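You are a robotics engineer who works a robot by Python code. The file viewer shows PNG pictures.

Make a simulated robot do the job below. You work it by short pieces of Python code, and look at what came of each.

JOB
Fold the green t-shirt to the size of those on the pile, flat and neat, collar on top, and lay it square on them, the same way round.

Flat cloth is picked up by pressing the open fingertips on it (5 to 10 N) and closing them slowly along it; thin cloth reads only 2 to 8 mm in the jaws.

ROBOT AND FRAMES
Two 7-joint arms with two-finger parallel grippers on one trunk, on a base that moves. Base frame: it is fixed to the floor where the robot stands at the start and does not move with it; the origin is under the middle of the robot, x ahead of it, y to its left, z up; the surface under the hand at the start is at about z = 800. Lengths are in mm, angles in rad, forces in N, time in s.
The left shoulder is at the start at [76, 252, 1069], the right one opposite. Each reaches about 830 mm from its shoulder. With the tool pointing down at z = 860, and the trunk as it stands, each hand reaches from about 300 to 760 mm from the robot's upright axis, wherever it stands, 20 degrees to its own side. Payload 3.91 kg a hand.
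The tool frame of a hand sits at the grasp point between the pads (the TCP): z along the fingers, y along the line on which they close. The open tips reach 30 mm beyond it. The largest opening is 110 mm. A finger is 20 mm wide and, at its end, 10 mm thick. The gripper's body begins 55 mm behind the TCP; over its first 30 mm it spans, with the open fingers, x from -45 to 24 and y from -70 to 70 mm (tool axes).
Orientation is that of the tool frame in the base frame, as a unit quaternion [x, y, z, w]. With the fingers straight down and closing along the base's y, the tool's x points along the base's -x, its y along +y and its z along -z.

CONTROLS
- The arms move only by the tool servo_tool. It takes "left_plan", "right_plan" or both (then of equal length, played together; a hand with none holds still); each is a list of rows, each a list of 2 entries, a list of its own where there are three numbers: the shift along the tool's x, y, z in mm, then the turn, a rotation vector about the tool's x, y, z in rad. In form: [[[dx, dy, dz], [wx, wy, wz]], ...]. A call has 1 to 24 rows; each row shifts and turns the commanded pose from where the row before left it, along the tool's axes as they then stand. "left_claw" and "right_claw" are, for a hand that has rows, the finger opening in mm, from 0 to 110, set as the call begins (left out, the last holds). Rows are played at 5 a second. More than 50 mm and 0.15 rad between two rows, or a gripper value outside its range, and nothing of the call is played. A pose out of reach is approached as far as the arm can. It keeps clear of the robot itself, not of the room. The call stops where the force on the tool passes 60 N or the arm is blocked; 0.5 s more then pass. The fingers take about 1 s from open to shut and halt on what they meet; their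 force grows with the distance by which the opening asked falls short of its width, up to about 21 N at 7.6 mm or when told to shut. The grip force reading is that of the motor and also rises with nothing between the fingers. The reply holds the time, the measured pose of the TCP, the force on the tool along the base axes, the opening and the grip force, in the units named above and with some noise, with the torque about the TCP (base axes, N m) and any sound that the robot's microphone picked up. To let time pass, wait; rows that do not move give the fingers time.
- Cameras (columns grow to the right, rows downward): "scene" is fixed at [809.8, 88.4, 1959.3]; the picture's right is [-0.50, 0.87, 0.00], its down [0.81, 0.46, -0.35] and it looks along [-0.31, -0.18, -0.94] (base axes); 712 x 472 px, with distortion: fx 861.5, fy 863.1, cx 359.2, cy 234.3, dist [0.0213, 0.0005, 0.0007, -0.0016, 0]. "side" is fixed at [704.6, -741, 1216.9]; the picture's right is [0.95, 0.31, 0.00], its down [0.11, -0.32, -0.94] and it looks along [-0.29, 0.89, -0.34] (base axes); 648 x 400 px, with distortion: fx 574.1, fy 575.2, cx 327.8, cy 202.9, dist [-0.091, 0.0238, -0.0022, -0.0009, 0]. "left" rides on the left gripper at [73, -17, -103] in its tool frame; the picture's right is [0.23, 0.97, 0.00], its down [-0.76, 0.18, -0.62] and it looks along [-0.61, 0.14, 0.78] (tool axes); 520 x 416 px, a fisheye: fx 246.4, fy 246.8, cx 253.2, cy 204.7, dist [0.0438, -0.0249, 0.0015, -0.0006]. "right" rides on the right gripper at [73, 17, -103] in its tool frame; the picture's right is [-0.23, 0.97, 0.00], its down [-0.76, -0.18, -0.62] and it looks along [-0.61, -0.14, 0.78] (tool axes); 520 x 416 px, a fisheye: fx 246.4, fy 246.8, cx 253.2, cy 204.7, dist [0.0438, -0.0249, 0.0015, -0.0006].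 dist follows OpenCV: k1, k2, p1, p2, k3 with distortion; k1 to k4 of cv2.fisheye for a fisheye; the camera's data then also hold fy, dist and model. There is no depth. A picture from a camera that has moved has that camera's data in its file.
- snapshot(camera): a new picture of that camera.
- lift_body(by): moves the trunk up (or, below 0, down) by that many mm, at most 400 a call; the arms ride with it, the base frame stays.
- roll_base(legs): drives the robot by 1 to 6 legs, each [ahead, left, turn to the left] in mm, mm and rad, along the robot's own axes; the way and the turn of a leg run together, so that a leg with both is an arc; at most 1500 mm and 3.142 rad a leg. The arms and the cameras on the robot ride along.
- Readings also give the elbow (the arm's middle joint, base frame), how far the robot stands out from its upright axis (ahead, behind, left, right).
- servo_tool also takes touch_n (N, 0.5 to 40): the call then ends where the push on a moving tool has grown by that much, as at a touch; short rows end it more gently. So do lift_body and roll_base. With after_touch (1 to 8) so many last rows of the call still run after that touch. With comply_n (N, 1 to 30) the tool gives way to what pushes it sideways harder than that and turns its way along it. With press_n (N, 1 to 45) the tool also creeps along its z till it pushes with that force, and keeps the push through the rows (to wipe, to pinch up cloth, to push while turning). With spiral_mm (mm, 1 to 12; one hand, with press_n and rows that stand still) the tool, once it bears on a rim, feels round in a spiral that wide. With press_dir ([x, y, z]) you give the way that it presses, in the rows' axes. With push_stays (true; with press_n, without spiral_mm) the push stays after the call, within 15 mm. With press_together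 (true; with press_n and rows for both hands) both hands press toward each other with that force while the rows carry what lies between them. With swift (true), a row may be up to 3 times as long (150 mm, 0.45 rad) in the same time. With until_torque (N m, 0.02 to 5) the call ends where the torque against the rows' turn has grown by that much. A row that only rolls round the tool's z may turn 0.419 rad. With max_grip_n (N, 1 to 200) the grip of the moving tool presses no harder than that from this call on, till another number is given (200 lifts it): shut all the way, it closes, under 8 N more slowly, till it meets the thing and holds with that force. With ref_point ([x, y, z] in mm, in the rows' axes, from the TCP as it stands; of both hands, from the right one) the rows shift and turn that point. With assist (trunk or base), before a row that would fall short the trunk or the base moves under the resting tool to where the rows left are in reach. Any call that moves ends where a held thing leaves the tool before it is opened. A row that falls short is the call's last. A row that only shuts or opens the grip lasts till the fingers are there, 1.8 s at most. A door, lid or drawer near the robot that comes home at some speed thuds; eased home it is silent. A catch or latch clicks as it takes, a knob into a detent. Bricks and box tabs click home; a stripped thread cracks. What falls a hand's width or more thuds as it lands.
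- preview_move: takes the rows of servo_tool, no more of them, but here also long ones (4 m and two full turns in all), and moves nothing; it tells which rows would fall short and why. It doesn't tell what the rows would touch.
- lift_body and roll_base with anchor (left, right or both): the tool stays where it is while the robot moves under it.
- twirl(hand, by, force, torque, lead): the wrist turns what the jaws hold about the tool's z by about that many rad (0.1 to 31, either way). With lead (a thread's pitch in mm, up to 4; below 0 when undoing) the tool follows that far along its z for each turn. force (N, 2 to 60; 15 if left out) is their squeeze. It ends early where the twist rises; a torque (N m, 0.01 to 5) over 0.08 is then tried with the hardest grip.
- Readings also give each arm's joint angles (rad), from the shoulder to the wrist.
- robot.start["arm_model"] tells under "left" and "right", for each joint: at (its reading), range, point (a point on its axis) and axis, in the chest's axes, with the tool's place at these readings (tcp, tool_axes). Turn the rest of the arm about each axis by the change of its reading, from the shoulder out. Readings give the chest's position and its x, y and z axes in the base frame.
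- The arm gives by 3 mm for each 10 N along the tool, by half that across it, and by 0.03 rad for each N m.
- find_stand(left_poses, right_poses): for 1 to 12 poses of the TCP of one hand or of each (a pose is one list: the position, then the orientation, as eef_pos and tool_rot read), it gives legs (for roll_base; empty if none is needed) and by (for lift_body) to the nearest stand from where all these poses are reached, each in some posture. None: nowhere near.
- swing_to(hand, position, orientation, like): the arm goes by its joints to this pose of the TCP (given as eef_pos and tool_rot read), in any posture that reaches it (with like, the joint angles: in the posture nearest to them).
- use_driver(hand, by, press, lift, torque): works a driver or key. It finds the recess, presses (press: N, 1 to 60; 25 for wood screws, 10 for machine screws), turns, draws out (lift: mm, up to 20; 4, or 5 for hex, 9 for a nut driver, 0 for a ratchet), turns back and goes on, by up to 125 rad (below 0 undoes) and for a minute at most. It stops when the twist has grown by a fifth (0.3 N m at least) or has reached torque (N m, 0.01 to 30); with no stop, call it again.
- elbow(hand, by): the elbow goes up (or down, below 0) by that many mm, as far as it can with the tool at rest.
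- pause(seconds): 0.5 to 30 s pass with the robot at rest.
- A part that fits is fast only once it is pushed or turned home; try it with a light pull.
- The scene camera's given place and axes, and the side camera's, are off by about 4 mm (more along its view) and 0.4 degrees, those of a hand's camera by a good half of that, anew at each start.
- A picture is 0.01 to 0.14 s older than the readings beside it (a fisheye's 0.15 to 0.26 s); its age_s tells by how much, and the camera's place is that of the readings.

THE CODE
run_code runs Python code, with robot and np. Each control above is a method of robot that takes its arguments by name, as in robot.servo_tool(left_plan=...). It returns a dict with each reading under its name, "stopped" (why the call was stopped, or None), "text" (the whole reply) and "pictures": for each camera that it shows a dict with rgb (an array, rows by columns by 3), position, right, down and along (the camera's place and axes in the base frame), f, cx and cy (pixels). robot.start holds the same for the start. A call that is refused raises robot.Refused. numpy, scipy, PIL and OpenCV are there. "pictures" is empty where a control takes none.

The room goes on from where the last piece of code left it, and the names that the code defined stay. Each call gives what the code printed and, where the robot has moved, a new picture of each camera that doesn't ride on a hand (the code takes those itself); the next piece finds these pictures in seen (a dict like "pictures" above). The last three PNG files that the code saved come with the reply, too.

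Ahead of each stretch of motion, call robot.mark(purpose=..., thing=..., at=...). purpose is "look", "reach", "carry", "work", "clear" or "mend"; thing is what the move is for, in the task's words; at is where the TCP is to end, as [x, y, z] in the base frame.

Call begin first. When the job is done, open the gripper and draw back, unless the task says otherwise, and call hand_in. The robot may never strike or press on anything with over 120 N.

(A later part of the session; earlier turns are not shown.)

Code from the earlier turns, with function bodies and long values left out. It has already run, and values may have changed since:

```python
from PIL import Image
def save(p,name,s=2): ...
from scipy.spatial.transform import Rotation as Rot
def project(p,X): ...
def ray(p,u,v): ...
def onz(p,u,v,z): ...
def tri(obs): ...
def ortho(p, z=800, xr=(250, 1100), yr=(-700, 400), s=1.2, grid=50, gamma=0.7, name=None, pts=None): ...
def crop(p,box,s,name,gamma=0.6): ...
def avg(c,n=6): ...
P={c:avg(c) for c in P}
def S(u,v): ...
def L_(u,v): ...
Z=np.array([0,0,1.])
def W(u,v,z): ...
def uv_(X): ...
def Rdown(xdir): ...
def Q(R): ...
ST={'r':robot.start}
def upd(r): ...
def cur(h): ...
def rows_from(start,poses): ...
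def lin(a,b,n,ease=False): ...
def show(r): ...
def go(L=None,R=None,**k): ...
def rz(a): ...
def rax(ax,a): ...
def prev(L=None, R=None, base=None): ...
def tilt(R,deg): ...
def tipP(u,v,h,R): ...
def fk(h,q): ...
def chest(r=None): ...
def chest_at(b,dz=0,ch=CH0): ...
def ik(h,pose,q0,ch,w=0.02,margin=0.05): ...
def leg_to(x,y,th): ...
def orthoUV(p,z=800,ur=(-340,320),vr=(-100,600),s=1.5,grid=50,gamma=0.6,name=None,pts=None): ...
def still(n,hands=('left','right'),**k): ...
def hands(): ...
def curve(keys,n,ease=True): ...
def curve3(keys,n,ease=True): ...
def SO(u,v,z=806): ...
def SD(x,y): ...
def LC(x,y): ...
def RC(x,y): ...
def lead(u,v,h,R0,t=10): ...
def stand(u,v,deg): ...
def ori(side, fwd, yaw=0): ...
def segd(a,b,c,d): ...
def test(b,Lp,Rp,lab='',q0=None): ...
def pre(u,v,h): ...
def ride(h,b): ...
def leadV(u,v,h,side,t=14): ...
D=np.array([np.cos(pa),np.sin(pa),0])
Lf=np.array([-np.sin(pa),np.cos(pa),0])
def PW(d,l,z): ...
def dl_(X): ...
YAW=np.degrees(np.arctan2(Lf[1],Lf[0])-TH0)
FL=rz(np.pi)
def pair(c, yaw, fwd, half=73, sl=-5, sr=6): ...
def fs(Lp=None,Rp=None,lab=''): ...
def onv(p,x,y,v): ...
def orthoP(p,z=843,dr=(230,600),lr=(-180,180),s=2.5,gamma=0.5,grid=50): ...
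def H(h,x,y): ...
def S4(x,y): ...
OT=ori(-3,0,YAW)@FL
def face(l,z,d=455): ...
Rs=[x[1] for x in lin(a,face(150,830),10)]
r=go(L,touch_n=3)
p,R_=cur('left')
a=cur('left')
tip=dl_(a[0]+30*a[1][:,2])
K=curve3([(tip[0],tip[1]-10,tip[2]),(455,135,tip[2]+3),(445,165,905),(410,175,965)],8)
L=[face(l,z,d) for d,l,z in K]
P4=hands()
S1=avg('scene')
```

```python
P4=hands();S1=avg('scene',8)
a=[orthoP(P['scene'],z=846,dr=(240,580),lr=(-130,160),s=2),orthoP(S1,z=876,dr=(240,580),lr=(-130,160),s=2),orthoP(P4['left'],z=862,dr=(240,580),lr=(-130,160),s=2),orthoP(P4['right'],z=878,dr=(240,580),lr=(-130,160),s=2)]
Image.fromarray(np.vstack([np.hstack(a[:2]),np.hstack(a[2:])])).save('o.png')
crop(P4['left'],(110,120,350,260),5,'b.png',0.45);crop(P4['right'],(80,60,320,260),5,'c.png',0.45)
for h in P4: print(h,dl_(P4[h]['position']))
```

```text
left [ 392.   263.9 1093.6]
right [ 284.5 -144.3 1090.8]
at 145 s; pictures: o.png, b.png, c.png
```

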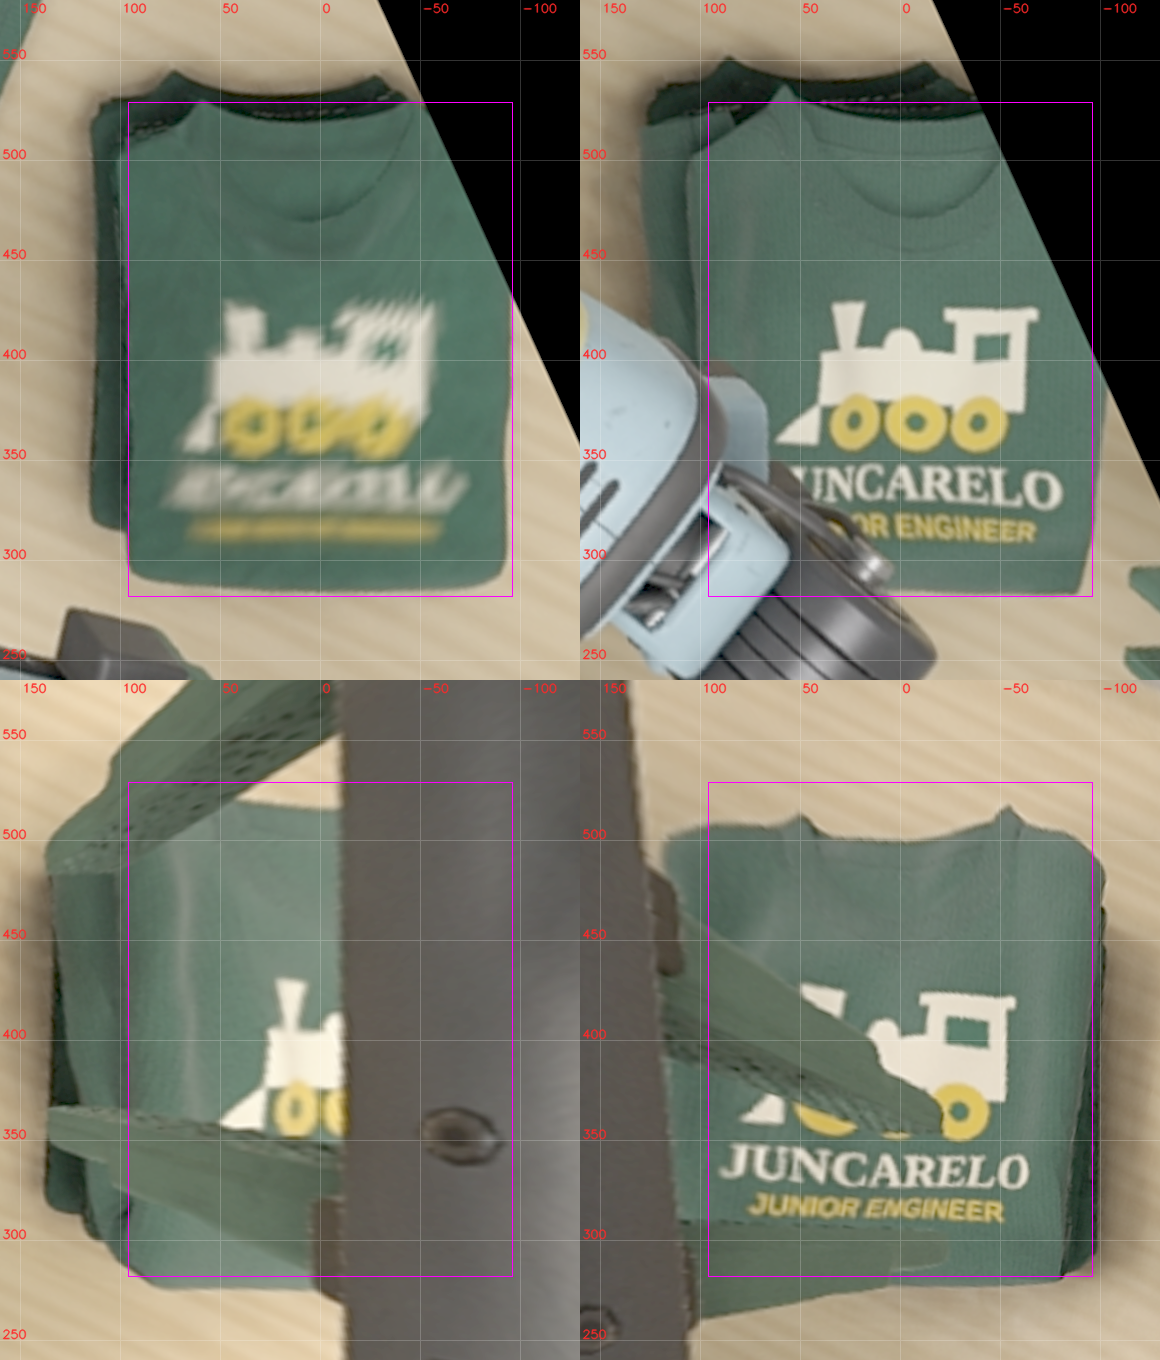

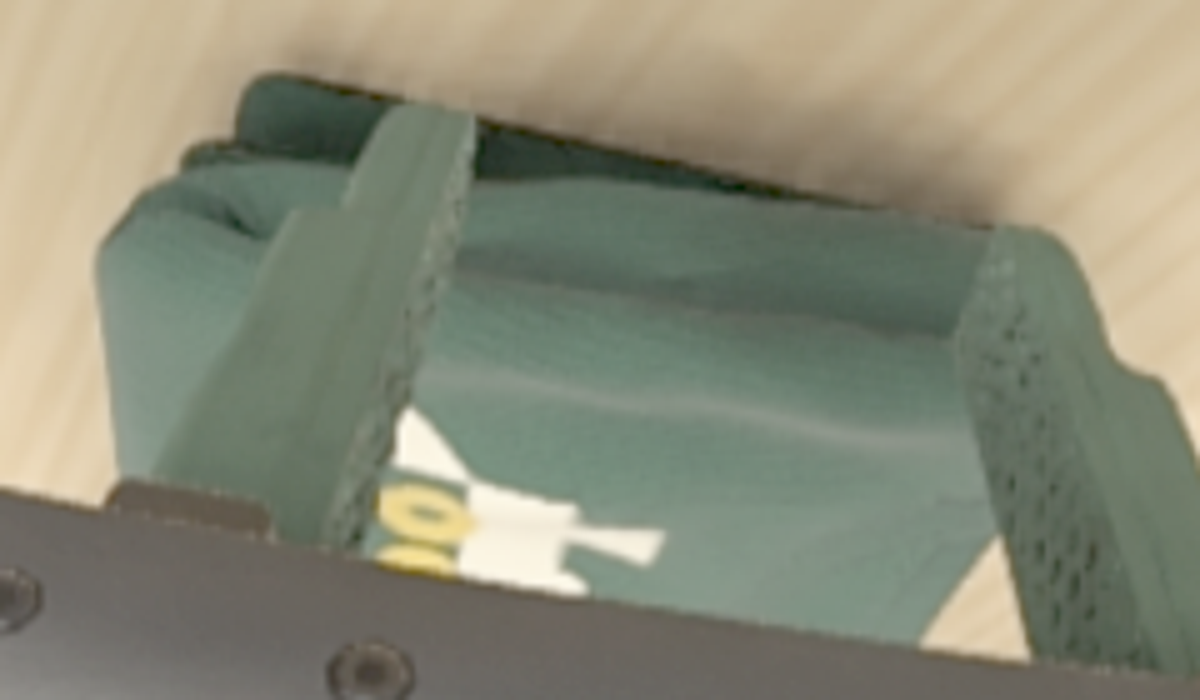

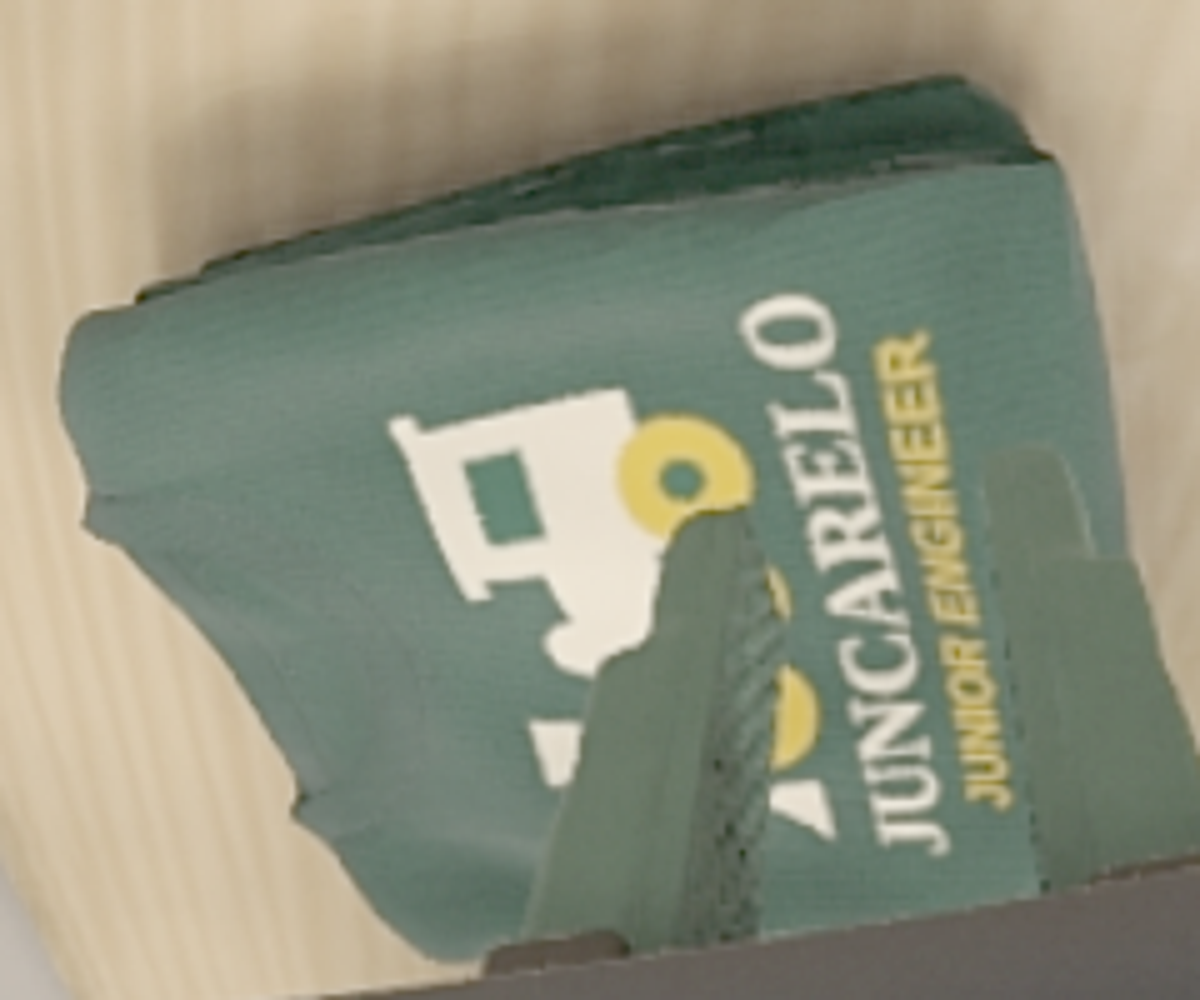

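```python
def spat(d,l,z,al=22,gap=64,yaw=0):
    a=np.radians(al);zz=-np.cos(a)*Lf-np.sin(a)*Z;R_=rz(np.radians(yaw))@np.stack([D,np.cross(zz,D),zz],1)
    return (PW(d,l,z)-30*R_[:,2]+(gap/2+10)*R_[:,1],R_)
ch=chest();q=np.array(ST['r']['left_joint angles'])
path=lin(cur('left'),spat(490,150,872),8)+[spat(490,110,860),spat(490,55,864),spat(555,55,868),spat(560,120,900)]
for ps in path:
    q,e,er,el=ik('left',ps,q,ch);print(q.round(2),round(e),el.round(),(ps[0]-190*ps[1][:,2]).round())
prev(path)
OH=ori(0,-25,YAW)
hold=lambda z,d=440,l=-45:(PW(d,l,z)-30*OH[:,2],OH)
prev(None,[hold(920),hold(865)])
print(np.linalg.norm(Rot.from_matrix(cur('left')[1].T@spat(490,150,872)[1]).as_rotvec()))
```

```text
[ 1.85  0.41 -1.44  1.89  1.3  -1.62  0.54] 0 [ 607.  -44. 1139.] [ 491. -328. 1172.]
[ 1.85  0.46 -1.49  1.97  1.14 -1.53  0.42] 0 [ 610.  -28. 1138.] [ 482. -308. 1155.]
[ 1.84  0.52 -1.56  2.05  0.96 -1.43  0.3 ] 0 [ 614.   -9. 1134.] [ 478. -286. 1133.]
[ 1.82  0.58 -1.62  2.11  0.77 -1.3   0.19] 0 [ 616.   13. 1128.] [ 480. -263. 1109.]
[ 1.8   0.65 -1.68  2.14  0.56 -1.15  0.08] 0 [ 616.   37. 1120.] [ 488. -241. 1081.]
[ 1.76  0.72 -1.73  2.13  0.36 -0.96 -0.03] 0 [ 614.   62. 1111.] [ 502. -220. 1052.]
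[ 1.71  0.78 -1.76  2.09  0.15 -0.74 -0.11] 0 [ 610.   84. 1100.] [ 523. -202. 1022.]
[ 1.62  0.83 -1.73  2.01 -0.08 -0.5  -0.16] 0 [ 603.  102. 1084.] [ 550. -188.  993.]
[ 1.62  0.71 -1.72  1.87 -0.07 -0.48 -0.15] 0 [ 605.   64. 1075.] [ 559. -227.  981.]
[ 1.67  0.56 -1.74  1.68 -0.   -0.44 -0.15] 0 [ 605.   12. 1080.] [ 572. -280.  985.]
[ 1.73  0.6  -1.77  1.54  0.04 -0.24 -0.15] 0 [ 611.   24. 1096.] [ 635. -265.  989.]
[ 1.8   0.81 -1.81  1.8   0.07 -0.29 -0.17] 0 [ 613.   90. 1124.] [ 625. -200. 1021.]
every row is in reach
every row is in reach
1.8624813725942013
at 145 s; pictures: scene, side
```

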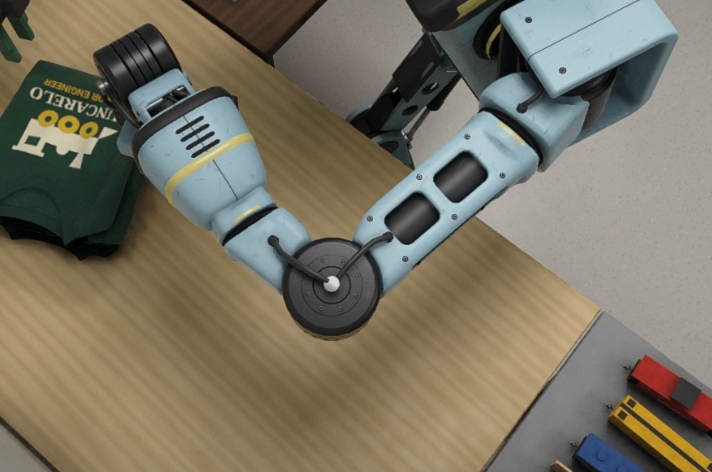

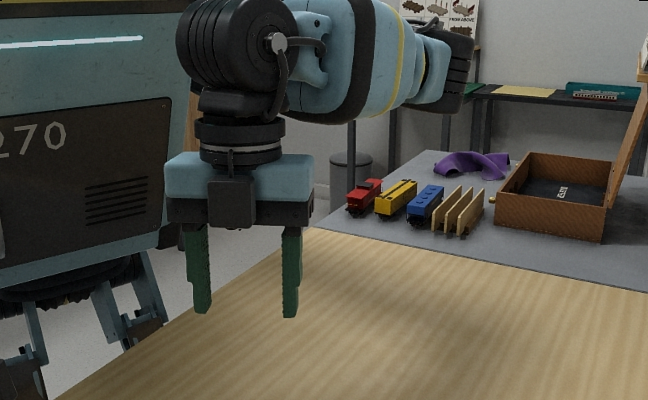

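```python
n=17
L=lin(cur('left'),spat(488,152,872),n,True);R=lin(cur('right'),hold(915),n,True)
r=prev(L,R)
if 'short' not in r['text']:
    robot.mark(purpose='mend',thing='green t-shirt',at=spat(488,55,864)[0].round().tolist())
    go(L,R)
    P4={c:avg(c,4) for c in ['left','right']};S1=avg('scene')
    crop(P4['left'],(0,0,520,416),2,'l.png',0.55);crop(P4['right'],(0,0,520,300),2,'r.png',0.55);crop(S1,(0,100,240,320),4,'a.png',0.5)
```

```text
every row is in reach
t 148.5 stopped None
  left [ 589.3 -356.3  922.2] uv [ 12.6   5.4 922.2] F [0.3, -0.5, 0.3] gap 64.5 g 0.1 q [ 1.62  0.83 -1.73  2.02 -0.08 -0.51 -0.16] el [602.9, 104.0, 1085.0]
  right [ 579.5 -574.7  942.2] uv [  39.6 -211.6  942.2] F [0.1, 1.3, -0.8] gap 27.9 g 0.1 q [ 1.76  0.44 -1.4   1.31  1.36 -1.16 -1.56] el [196.9, -641.9, 1112.1]
  base [100.1, -137.0, -0.588] chest [130.6, -155.2, 1181.8]
at 148 s; pictures: scene, side, l.png, r.png, a.png
```

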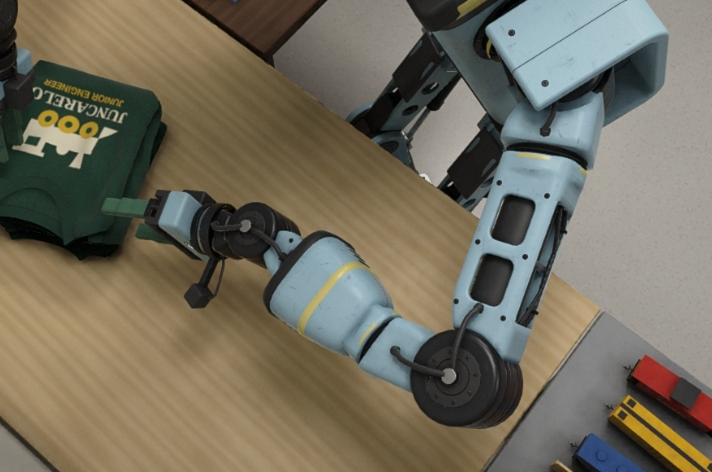

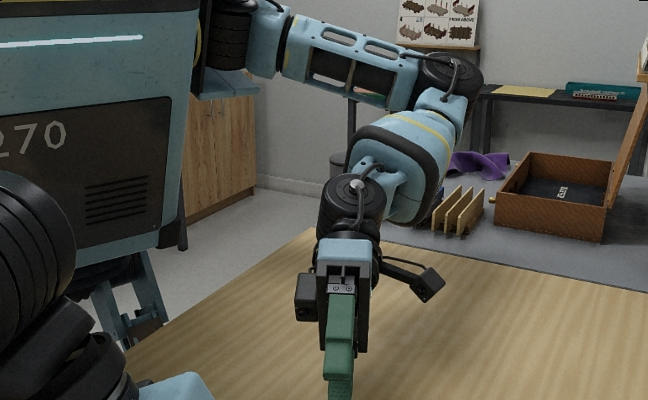

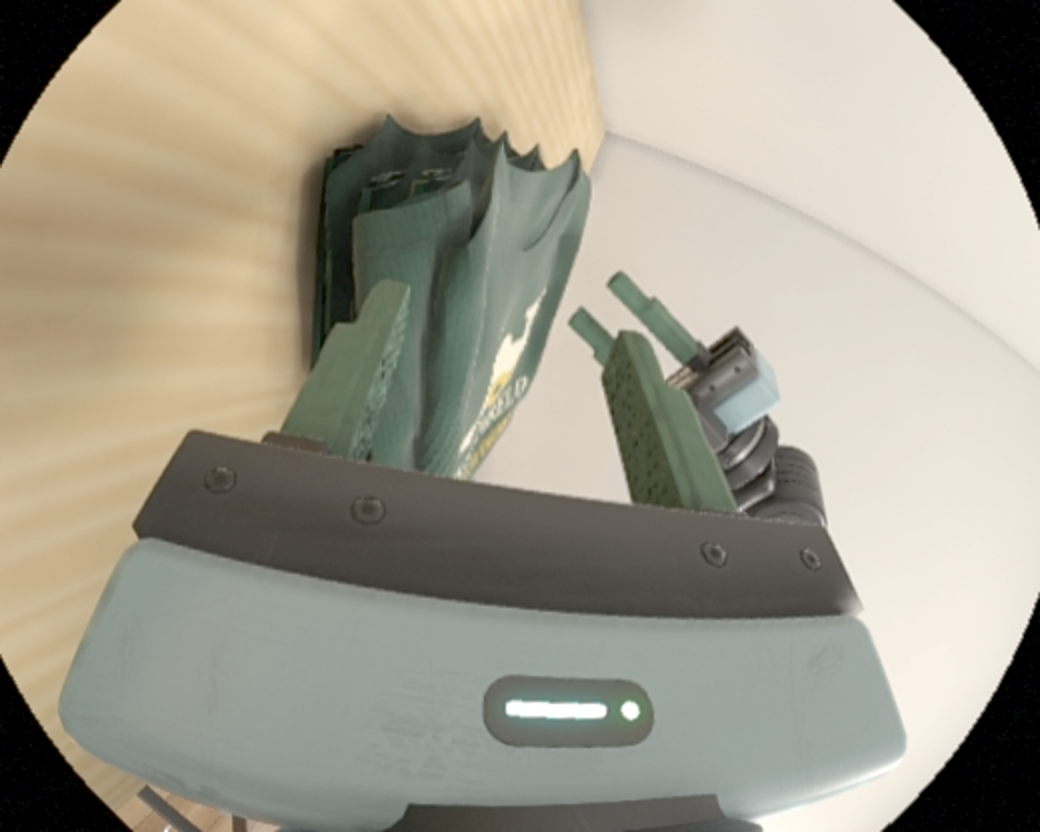

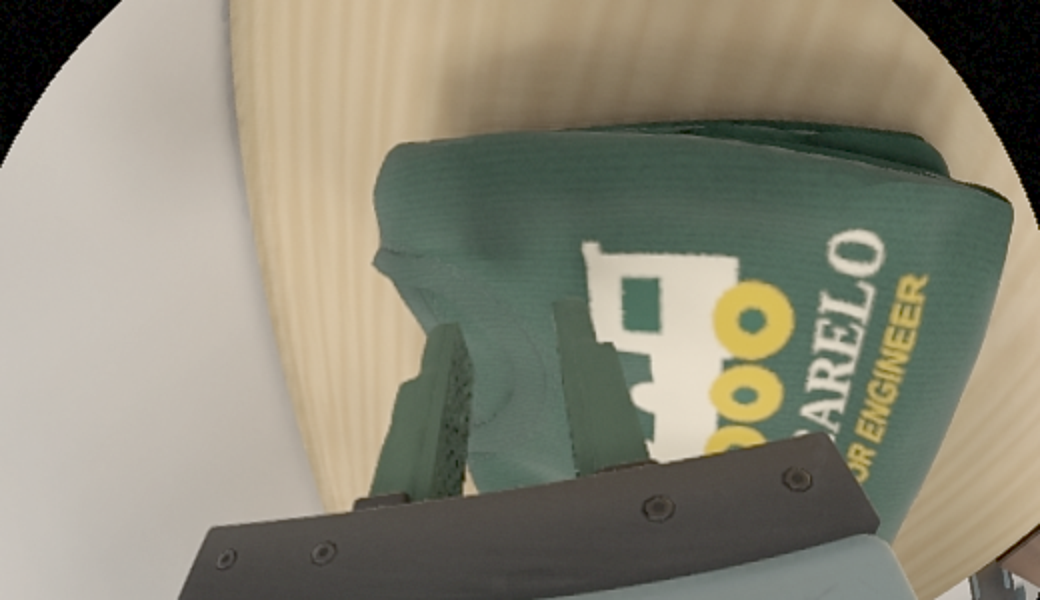

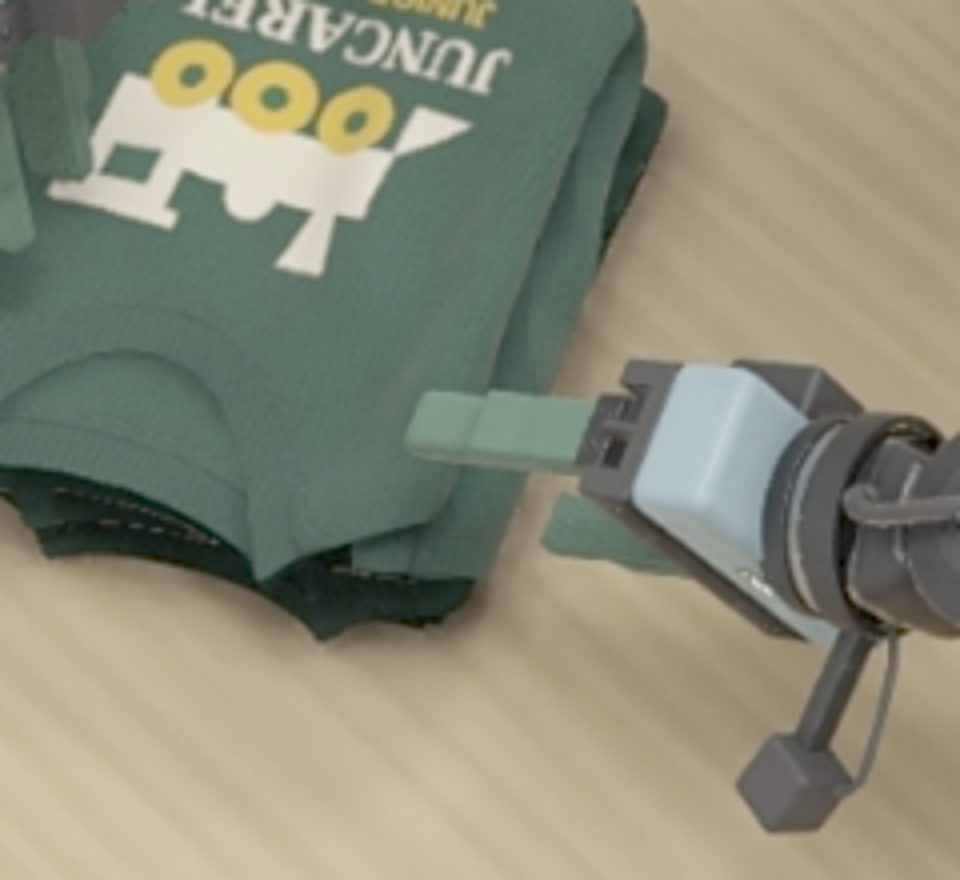

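```python
im=crop(P4['left'],(140,45,320,245),6,None,0.5);Image.fromarray(np.rot90(im)).save('b.png')
def S4(x,y): return (S1,x/4-.5,100+y/4-.5)
for nm,o in [('hem nose',[H('left',357,215),S4(488,578)]),('flap edge',[H('left',468,182),S4(352,570)]),('shoulder L',[H('left',470,240),S4(430,520)]),('tipL',[H('left',501,148),S4(262,582)]),('pile bottom tip',[H('left',389,116),S4(322,640)]),('finger',[H('left',408,284),S4(543,545)]),('upper finger',[H('left',622,332),S4(407,447)])]:
    X,e=tri(o);print(nm,dl_(X),e)
print(dl_(P4['left']['position']))
for h in ('left',):
    p,R_=cur(h);print(dl_(p+30*R_[:,2]-32*R_[:,1]+10*R_[:,0]),dl_(p+30*R_[:,2]+32*R_[:,1]+10*R_[:,0]))
```

```text
hem nose [502.9 115.7 836. ] [array([ 0.4, -2.6]), array([ 0.8, -1.3])]
flap edge [519.1  80.8 863. ] [array([ 0.4, -3.8]), array([ 1.1, -2.1])]
shoulder L [502.2 106.  879.9] [array([ 0.2, -0.9]), array([ 0.3, -0.4])]
tipL [531.7  53.1 862.8] [array([ 0.2, -3.1]), array([ 0.8, -2. ])]
pile bottom tip [532.8  55.1 803.2] [array([-0.1, -1.2]), array([ 0.2, -0.9])]
finger [498.8 145.8 879.4] [array([ 0.8, -3.1]), array([ 1. , -1.1])]
upper finger [497.  116.  942.7] [array([ 1.2, -4. ]), array([ 1.5, -1.6])]
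[561.7 266.8 945.7]
[499.1 149.5 881.2] [499.1 125.2 940.4]
at 148 s; pictures: b.png
```

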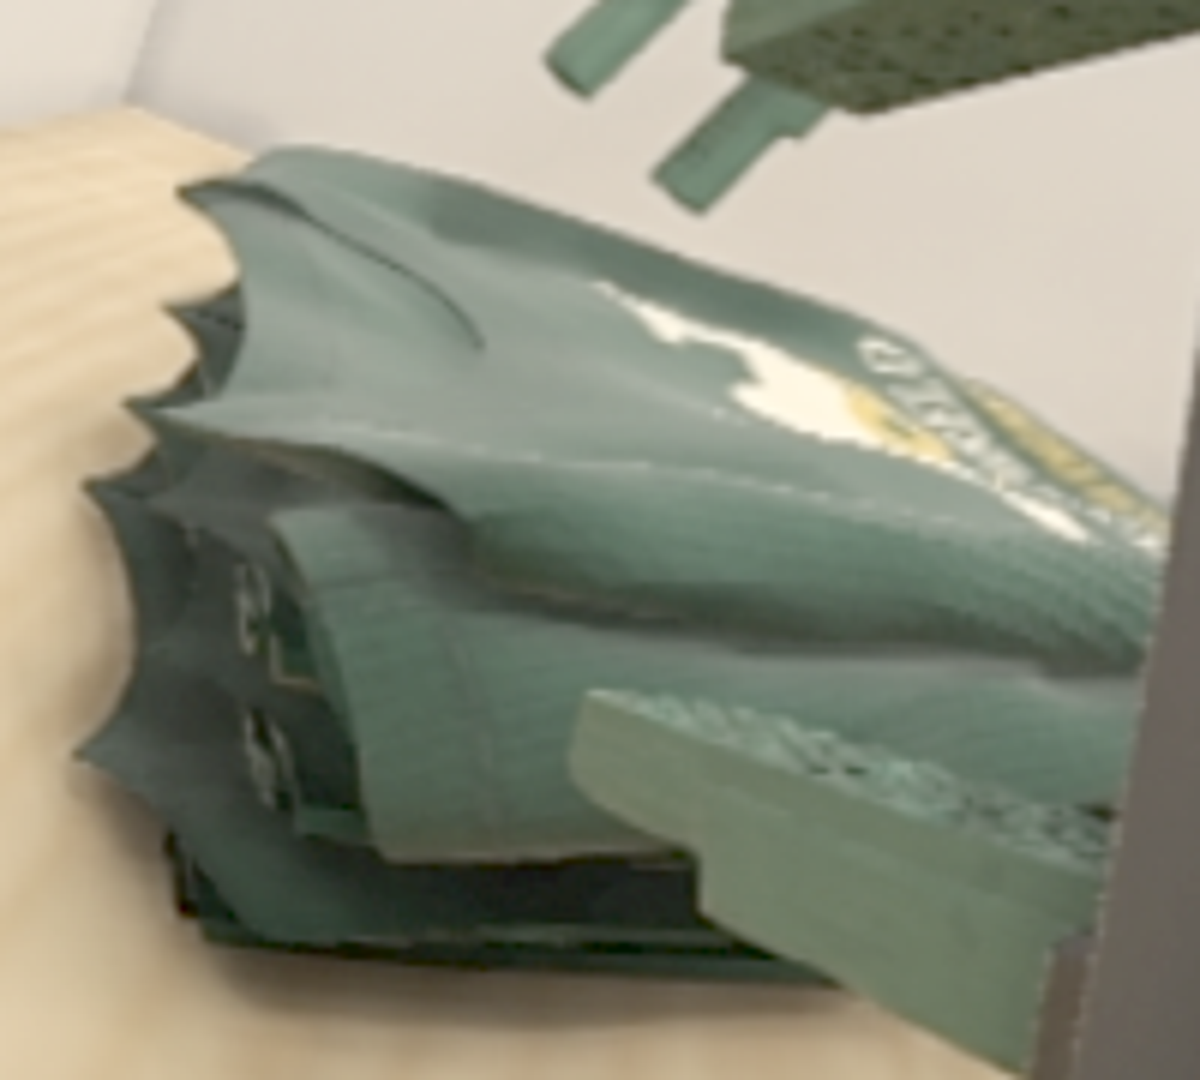

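```python
robot.mark(purpose='mend',thing='green t-shirt',at=hold(875)[0].round().tolist())
go(lin(cur('left'),spat(486,134,848),4,True),lin(cur('right'),hold(893),4,True))
go(None,[hold(z) for z in (888,884,880,877,874)],touch_n=1.5)
robot.mark(purpose='mend',thing='green t-shirt',at=spat(486,58,861)[0].round().tolist())
L=[spat(486,l,z) for l,z in [(126,845),(119,848),(112,853),(104,858),(95,860),(85,861),(75,861),(66,861),(58,861)]]
go(L,touch_n=2.5)
def lowc():
    p,R_=cur('left');return dl_(p+30*R_[:,2]-42*R_[:,1])
print(lowc())
def look():
    global P4,S1
    P4={c:avg(c,4) for c in ['left','right']};S1=avg('scene')
    im=crop(P4['left'],(130,20,350,260),5,None,0.5);Image.fromarray(np.rot90(im)).save('l.png');crop(P4['right'],(0,0,520,300),2,'r.png',0.55);crop(S1,(0,60,240,300),4,'a.png',0.5)
look()
```

```text
t 149.7 stopped None
  left [ 590.7 -375.6  898.5] uv [ 17.2 -13.4 898.5] F [0.2, -0.4, 0.7] gap 64.5 g 0.1 q [ 1.55  0.76 -1.7   1.92 -0.14 -0.49 -0.14] el [599.0, 84.9, 1064.0]
  right [ 577.9 -575.   919.6] uv [  38.1 -212.1  919.6] F [0.5, 1.0, -0.6] gap 27.9 g 0.0 q [ 1.72  0.44 -1.4   1.3   1.33 -1.13 -1.56] el [195.1, -640.2, 1100.8]
  base [100.1, -137.0, -0.588] chest [130.6, -155.2, 1181.8]
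t 151.2 stopped stopped in row 5 (right hand): the force on the tool changed by as much as was asked; the commanded pose now lies on the row's line, as far along as the tool got
  left [ 590.5 -375.3  898.4] uv [ 16.9 -13.1 898.4] F [0.1, -0.4, 0.7] gap 64.5 g 0.1 q [ 1.55  0.76 -1.7   1.93 -0.14 -0.49 -0.14] el [599.0, 84.9, 1064.0]
  right [ 578.8 -574.7  910. ] uv [  38.9 -211.7  910. ] F [0.2, 1.1, 1.0] gap 27.9 g 0.1 q [ 1.7   0.43 -1.4   1.28  1.33 -1.12 -1.57] el [196.2, -637.9, 1094.9]
  base [100.1, -137.0, -0.588] chest [130.5, -155.1, 1181.8]
t 153.8 stopped stopped in row 6 (left hand): the force on the tool changed by as much as was asked; the commanded pose now lies on the row's line, as far along as the tool got
  left [ 599.9 -409.3  910. ] uv [ 31.9 -45.1 910. ] F [0.3, -0.1, 0.3] gap 64.5 g 0.0 q [ 1.61  0.67 -1.71  1.84 -0.06 -0.48 -0.16] el [603.9, 53.0, 1072.0]
  right [ 578.6 -575.2  910.5] uv [  38.8 -212.2  910.5] F [0.4, 0.2, 0.7] gap 27.9 g 0.1 q [ 1.7   0.44 -1.4   1.28  1.33 -1.12 -1.57] el [196.1, -637.9, 1096.0]
  base [100.1, -137.0, -0.588] chest [130.5, -155.3, 1181.7]
[487.   98.9 859.8]
at 154 s; pictures: scene, side, l.png, r.png, a.png
```

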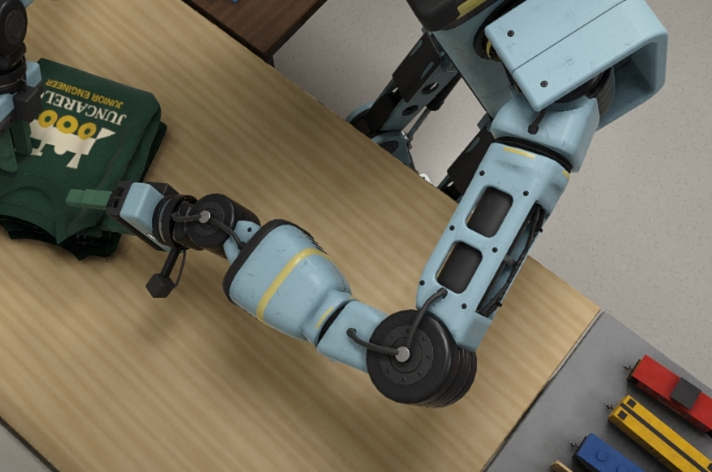

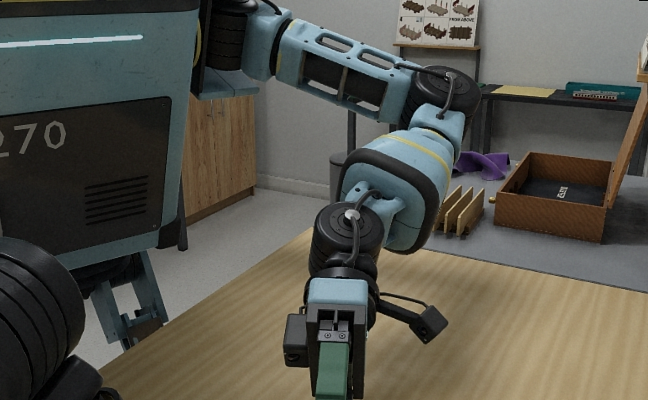

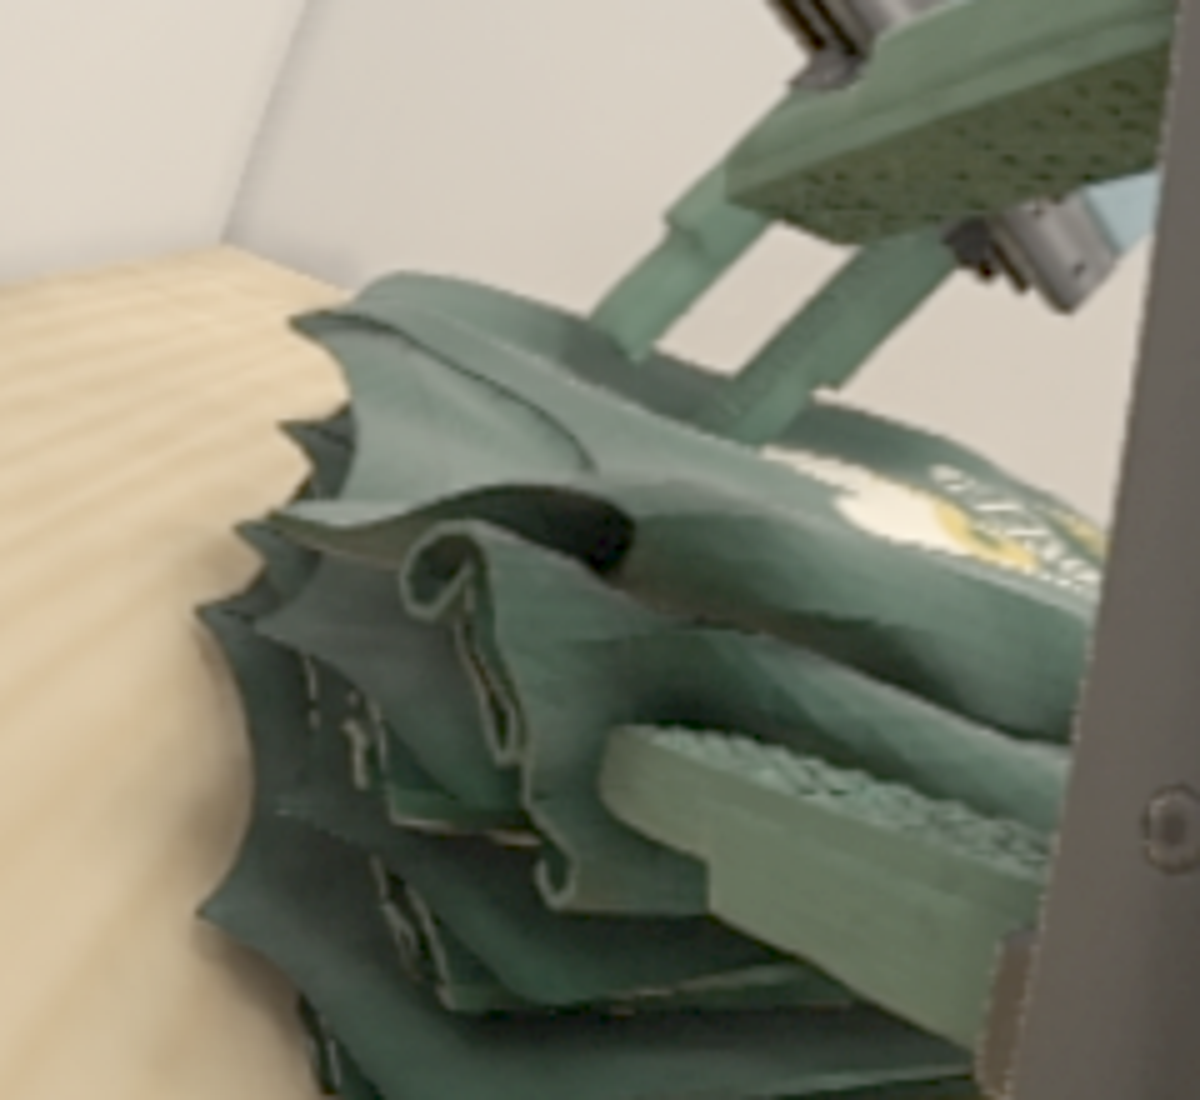

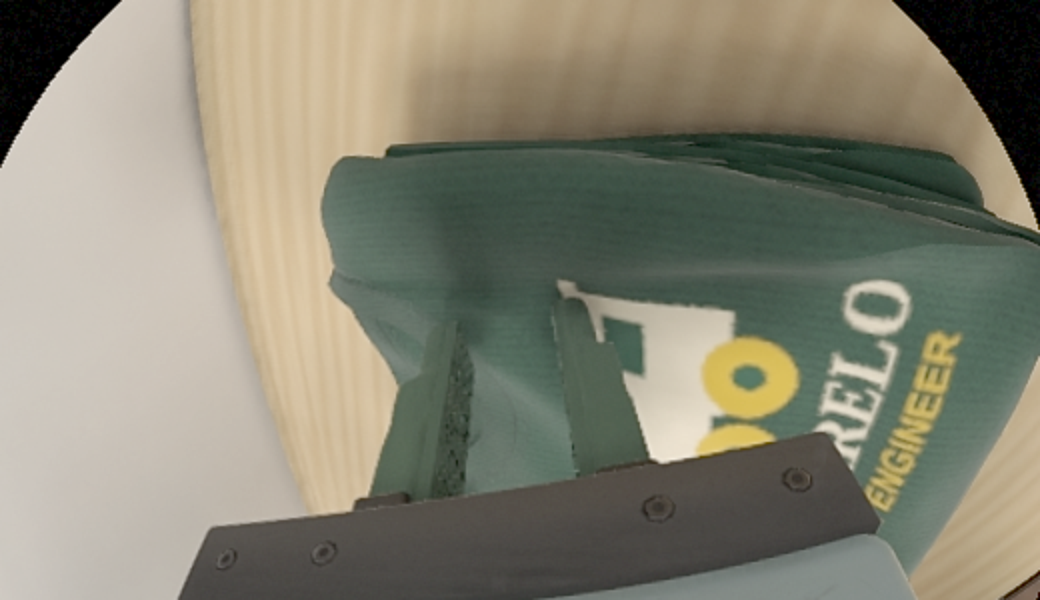

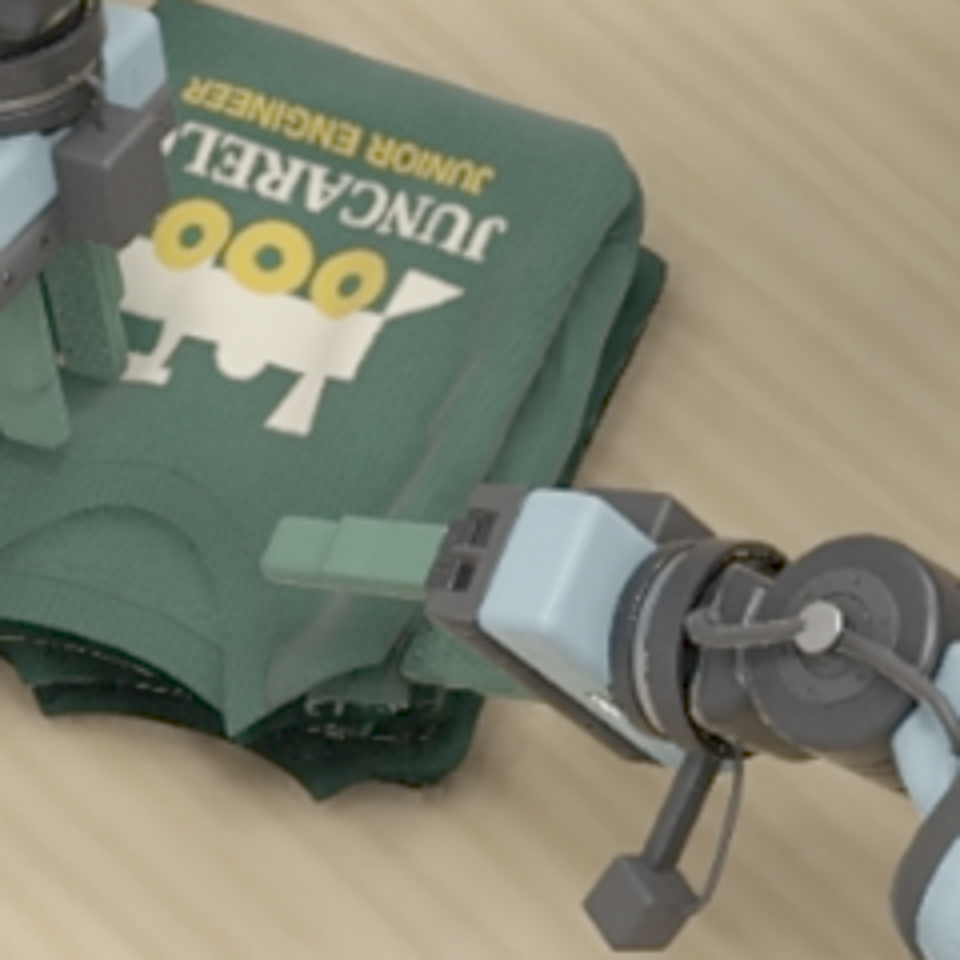

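```python
S1=avg('scene',10)
crop(S1,(40,190,140,275),11,'a.png',0.4)
def LR(x,y):
    # from the rotated crop back to the left picture
    return (P4['left'],130+(1100-y)/5-.5,20+x/5-.5)
def S4(x,y): return (S1,x/4-.5,60+y/4-.5)
for nm,o in [('flap edge',[LR(425,560),S4(305,700)]),('nose',[LR(555,900),S4(410,705)]),('shoulder',[LR(632,530),S4(392,662)]),('tipL',[LR(275,512),S4(235,738)]),('pile tip',[LR(255,628),S4(302,752)]),('pile sh',[LR(392,820),S4(440,718)]),('pile bottom tip',[LR(198,912),S4(320,800)]),('finger',[LR(610,732),S4(400,668)])]:
    X,e=tri(o);print(nm,dl_(X),e)
a=[orthoP(P['scene'],z=850,dr=(240,580),lr=(-130,160),s=2),orthoP(S1,z=880,dr=(240,580),lr=(-130,160),s=2),orthoP(P4['right'],z=878,dr=(240,580),lr=(-130,160),s=2),orthoP(P4['right'],z=850,dr=(240,580),lr=(-130,160),s=2)]
Image.fromarray(np.vstack([np.hstack(a[:2]),np.hstack(a[2:])])).save('o.png')
print(dl_(P4['right']['position']))
```

```text
flap edge [517.5  66.2 873.7] [array([ 0.4, -2.9]), array([ 0.7, -1.2])]
nose [497.5  88.3 839.6] [array([ 2.1, -7.2]), array([ 2.6, -2.6])]
shoulder [504.4  97.5 894.7] [array([ 0.1, -0.5]), array([ 0.1, -0.2])]
tipL [534.9  46.  867.5] [array([ 0.1, -2.8]), array([ 0.5, -1.4])]
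pile tip [534.2  66.1 859.8] [array([-0. ,  1.1]), array([-0.2,  0.5])]
pile sh [515.9 105.3 860.2] [array([-1.1, 12.3]), array([-2.5,  4.3])]
pile bottom tip [533.3  54.3 802.9] [array([-0.1, -1.1]), array([ 0.1, -0.6])]
finger [495.9  89.6 866.1] [array([ 0.9, -3.2]), array([ 1.1, -1.1])]
[ 367.8 -117.7  996. ]
at 154 s; pictures: a.png, o.png
```

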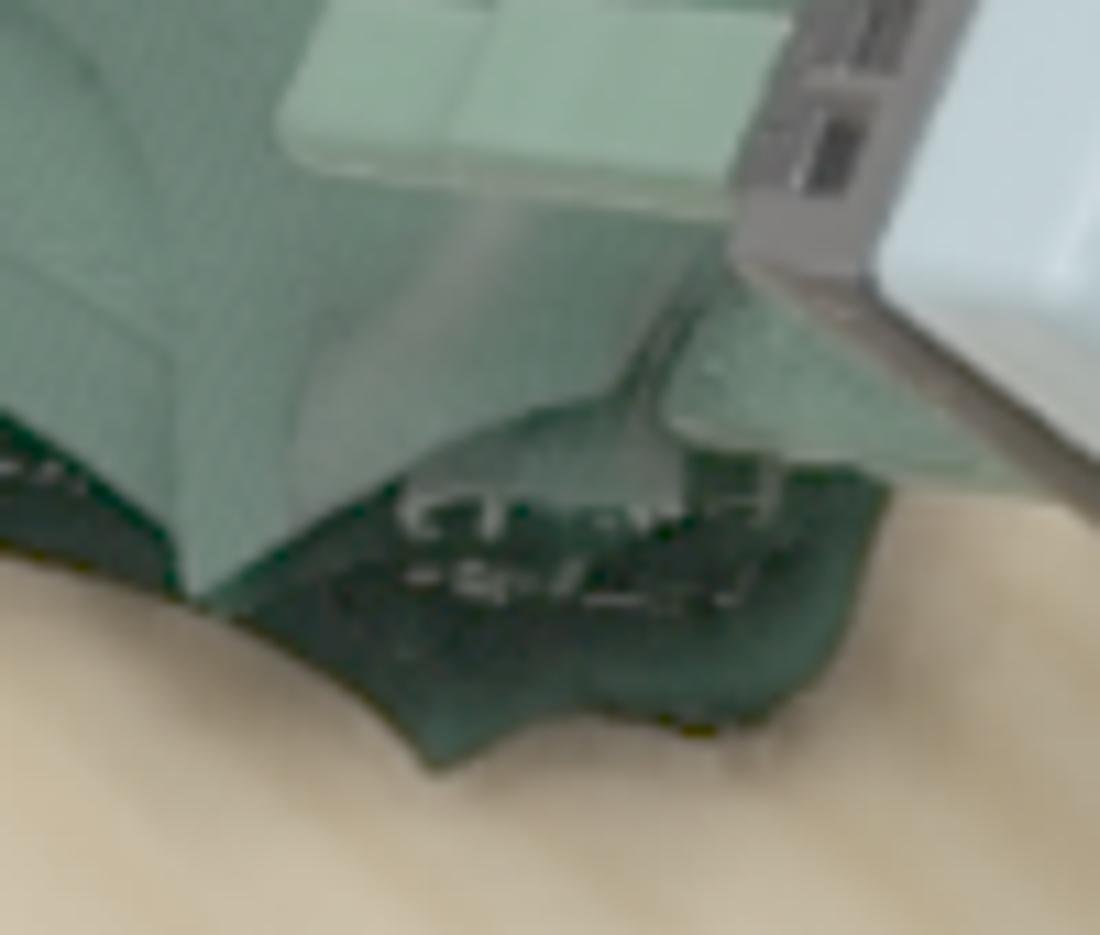

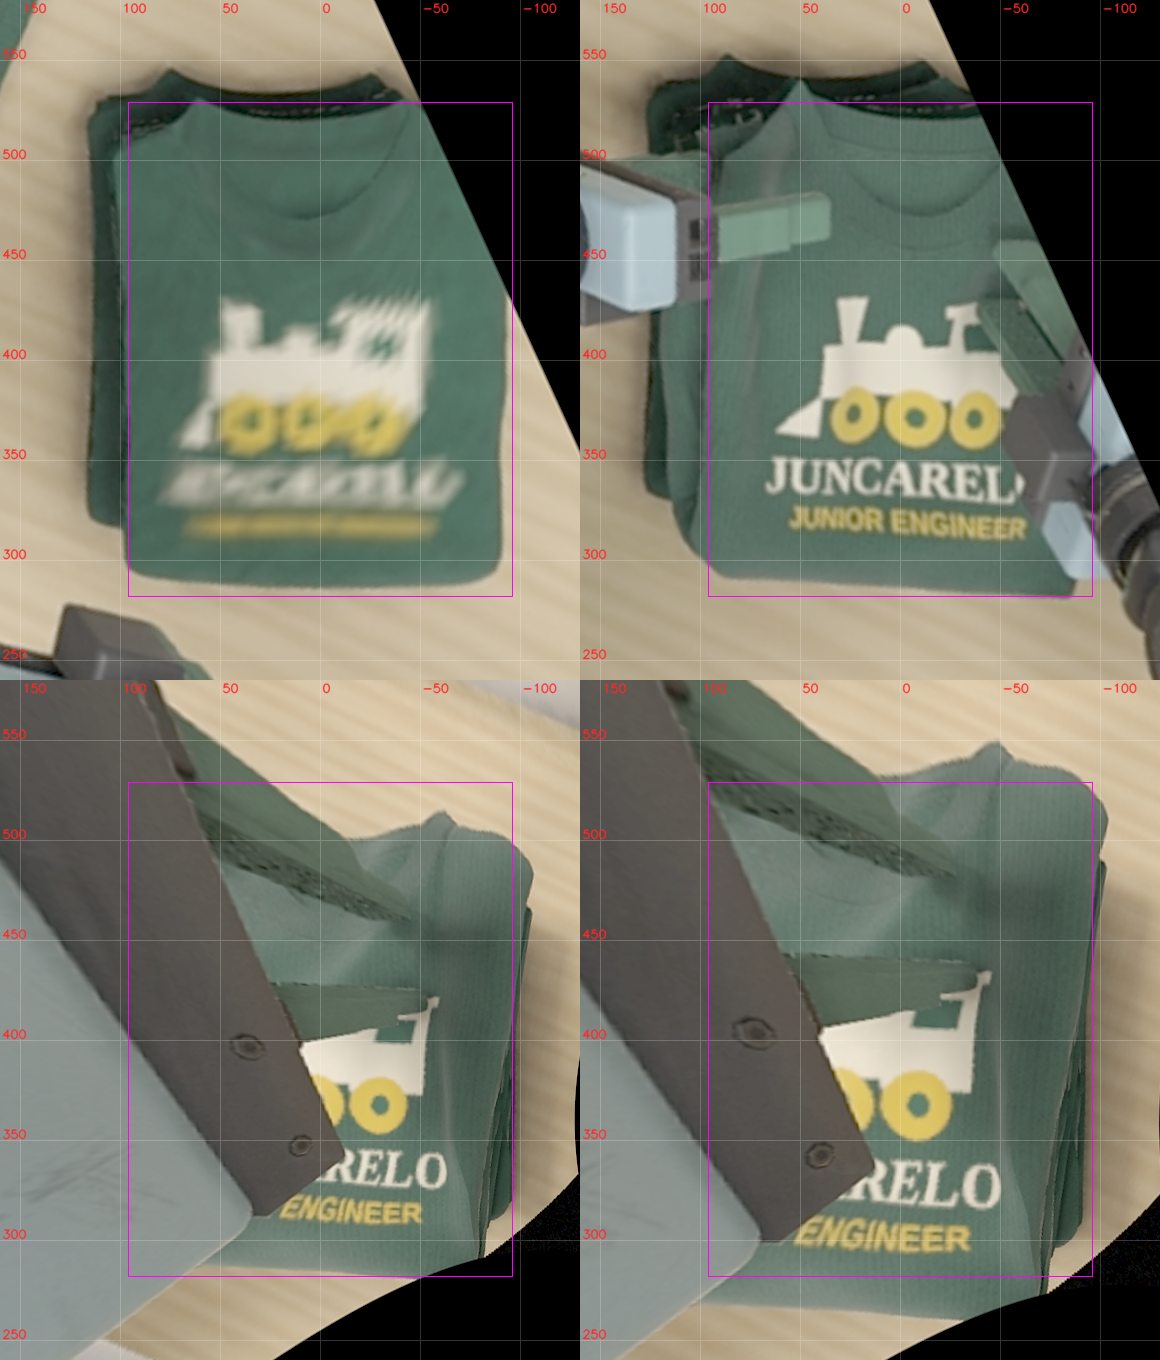

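```python
L=[spat(487,l,z) for l,z in [(99,863),(101,867),(108,871),(120,875),(136,880),(152,886)]]
R=[hold(z) for z in (886,890,897,907,920,935)]
robot.mark(purpose='clear',thing='green t-shirt',at=L[-1][0].round().tolist())
go(L,R);look()
a=[orthoP(P['scene'],z=850,dr=(240,580),lr=(-130,160),s=2),orthoP(S1,z=878,dr=(240,580),lr=(-130,160),s=2),orthoP(P4['right'],z=878,dr=(240,580),lr=(-130,160),s=2)]
Image.fromarray(np.hstack(a)).save('r.png')
```

```text
t 155.4 stopped None
  left [ 586.5 -357.5  936.2] uv [ 10.    3.7 936.2] F [0.3, -0.5, 0.5] gap 64.5 g 0.0 q [ 1.66  0.83 -1.73  2.05 -0.02 -0.53 -0.19] el [604.9, 104.2, 1093.0]
  right [ 579.  -574.5  961.3] uv [  39.1 -211.4  961.3] F [0.6, 1.4, -0.8] gap 27.9 g 0.0 q [ 1.77  0.44 -1.36  1.31  1.36 -1.21 -1.55] el [197.1, -643.1, 1118.1]
  base [100.1, -137.0, -0.588] chest [130.6, -155.2, 1181.7]
at 155 s; pictures: scene, side, l.png, a.png, r.png
```

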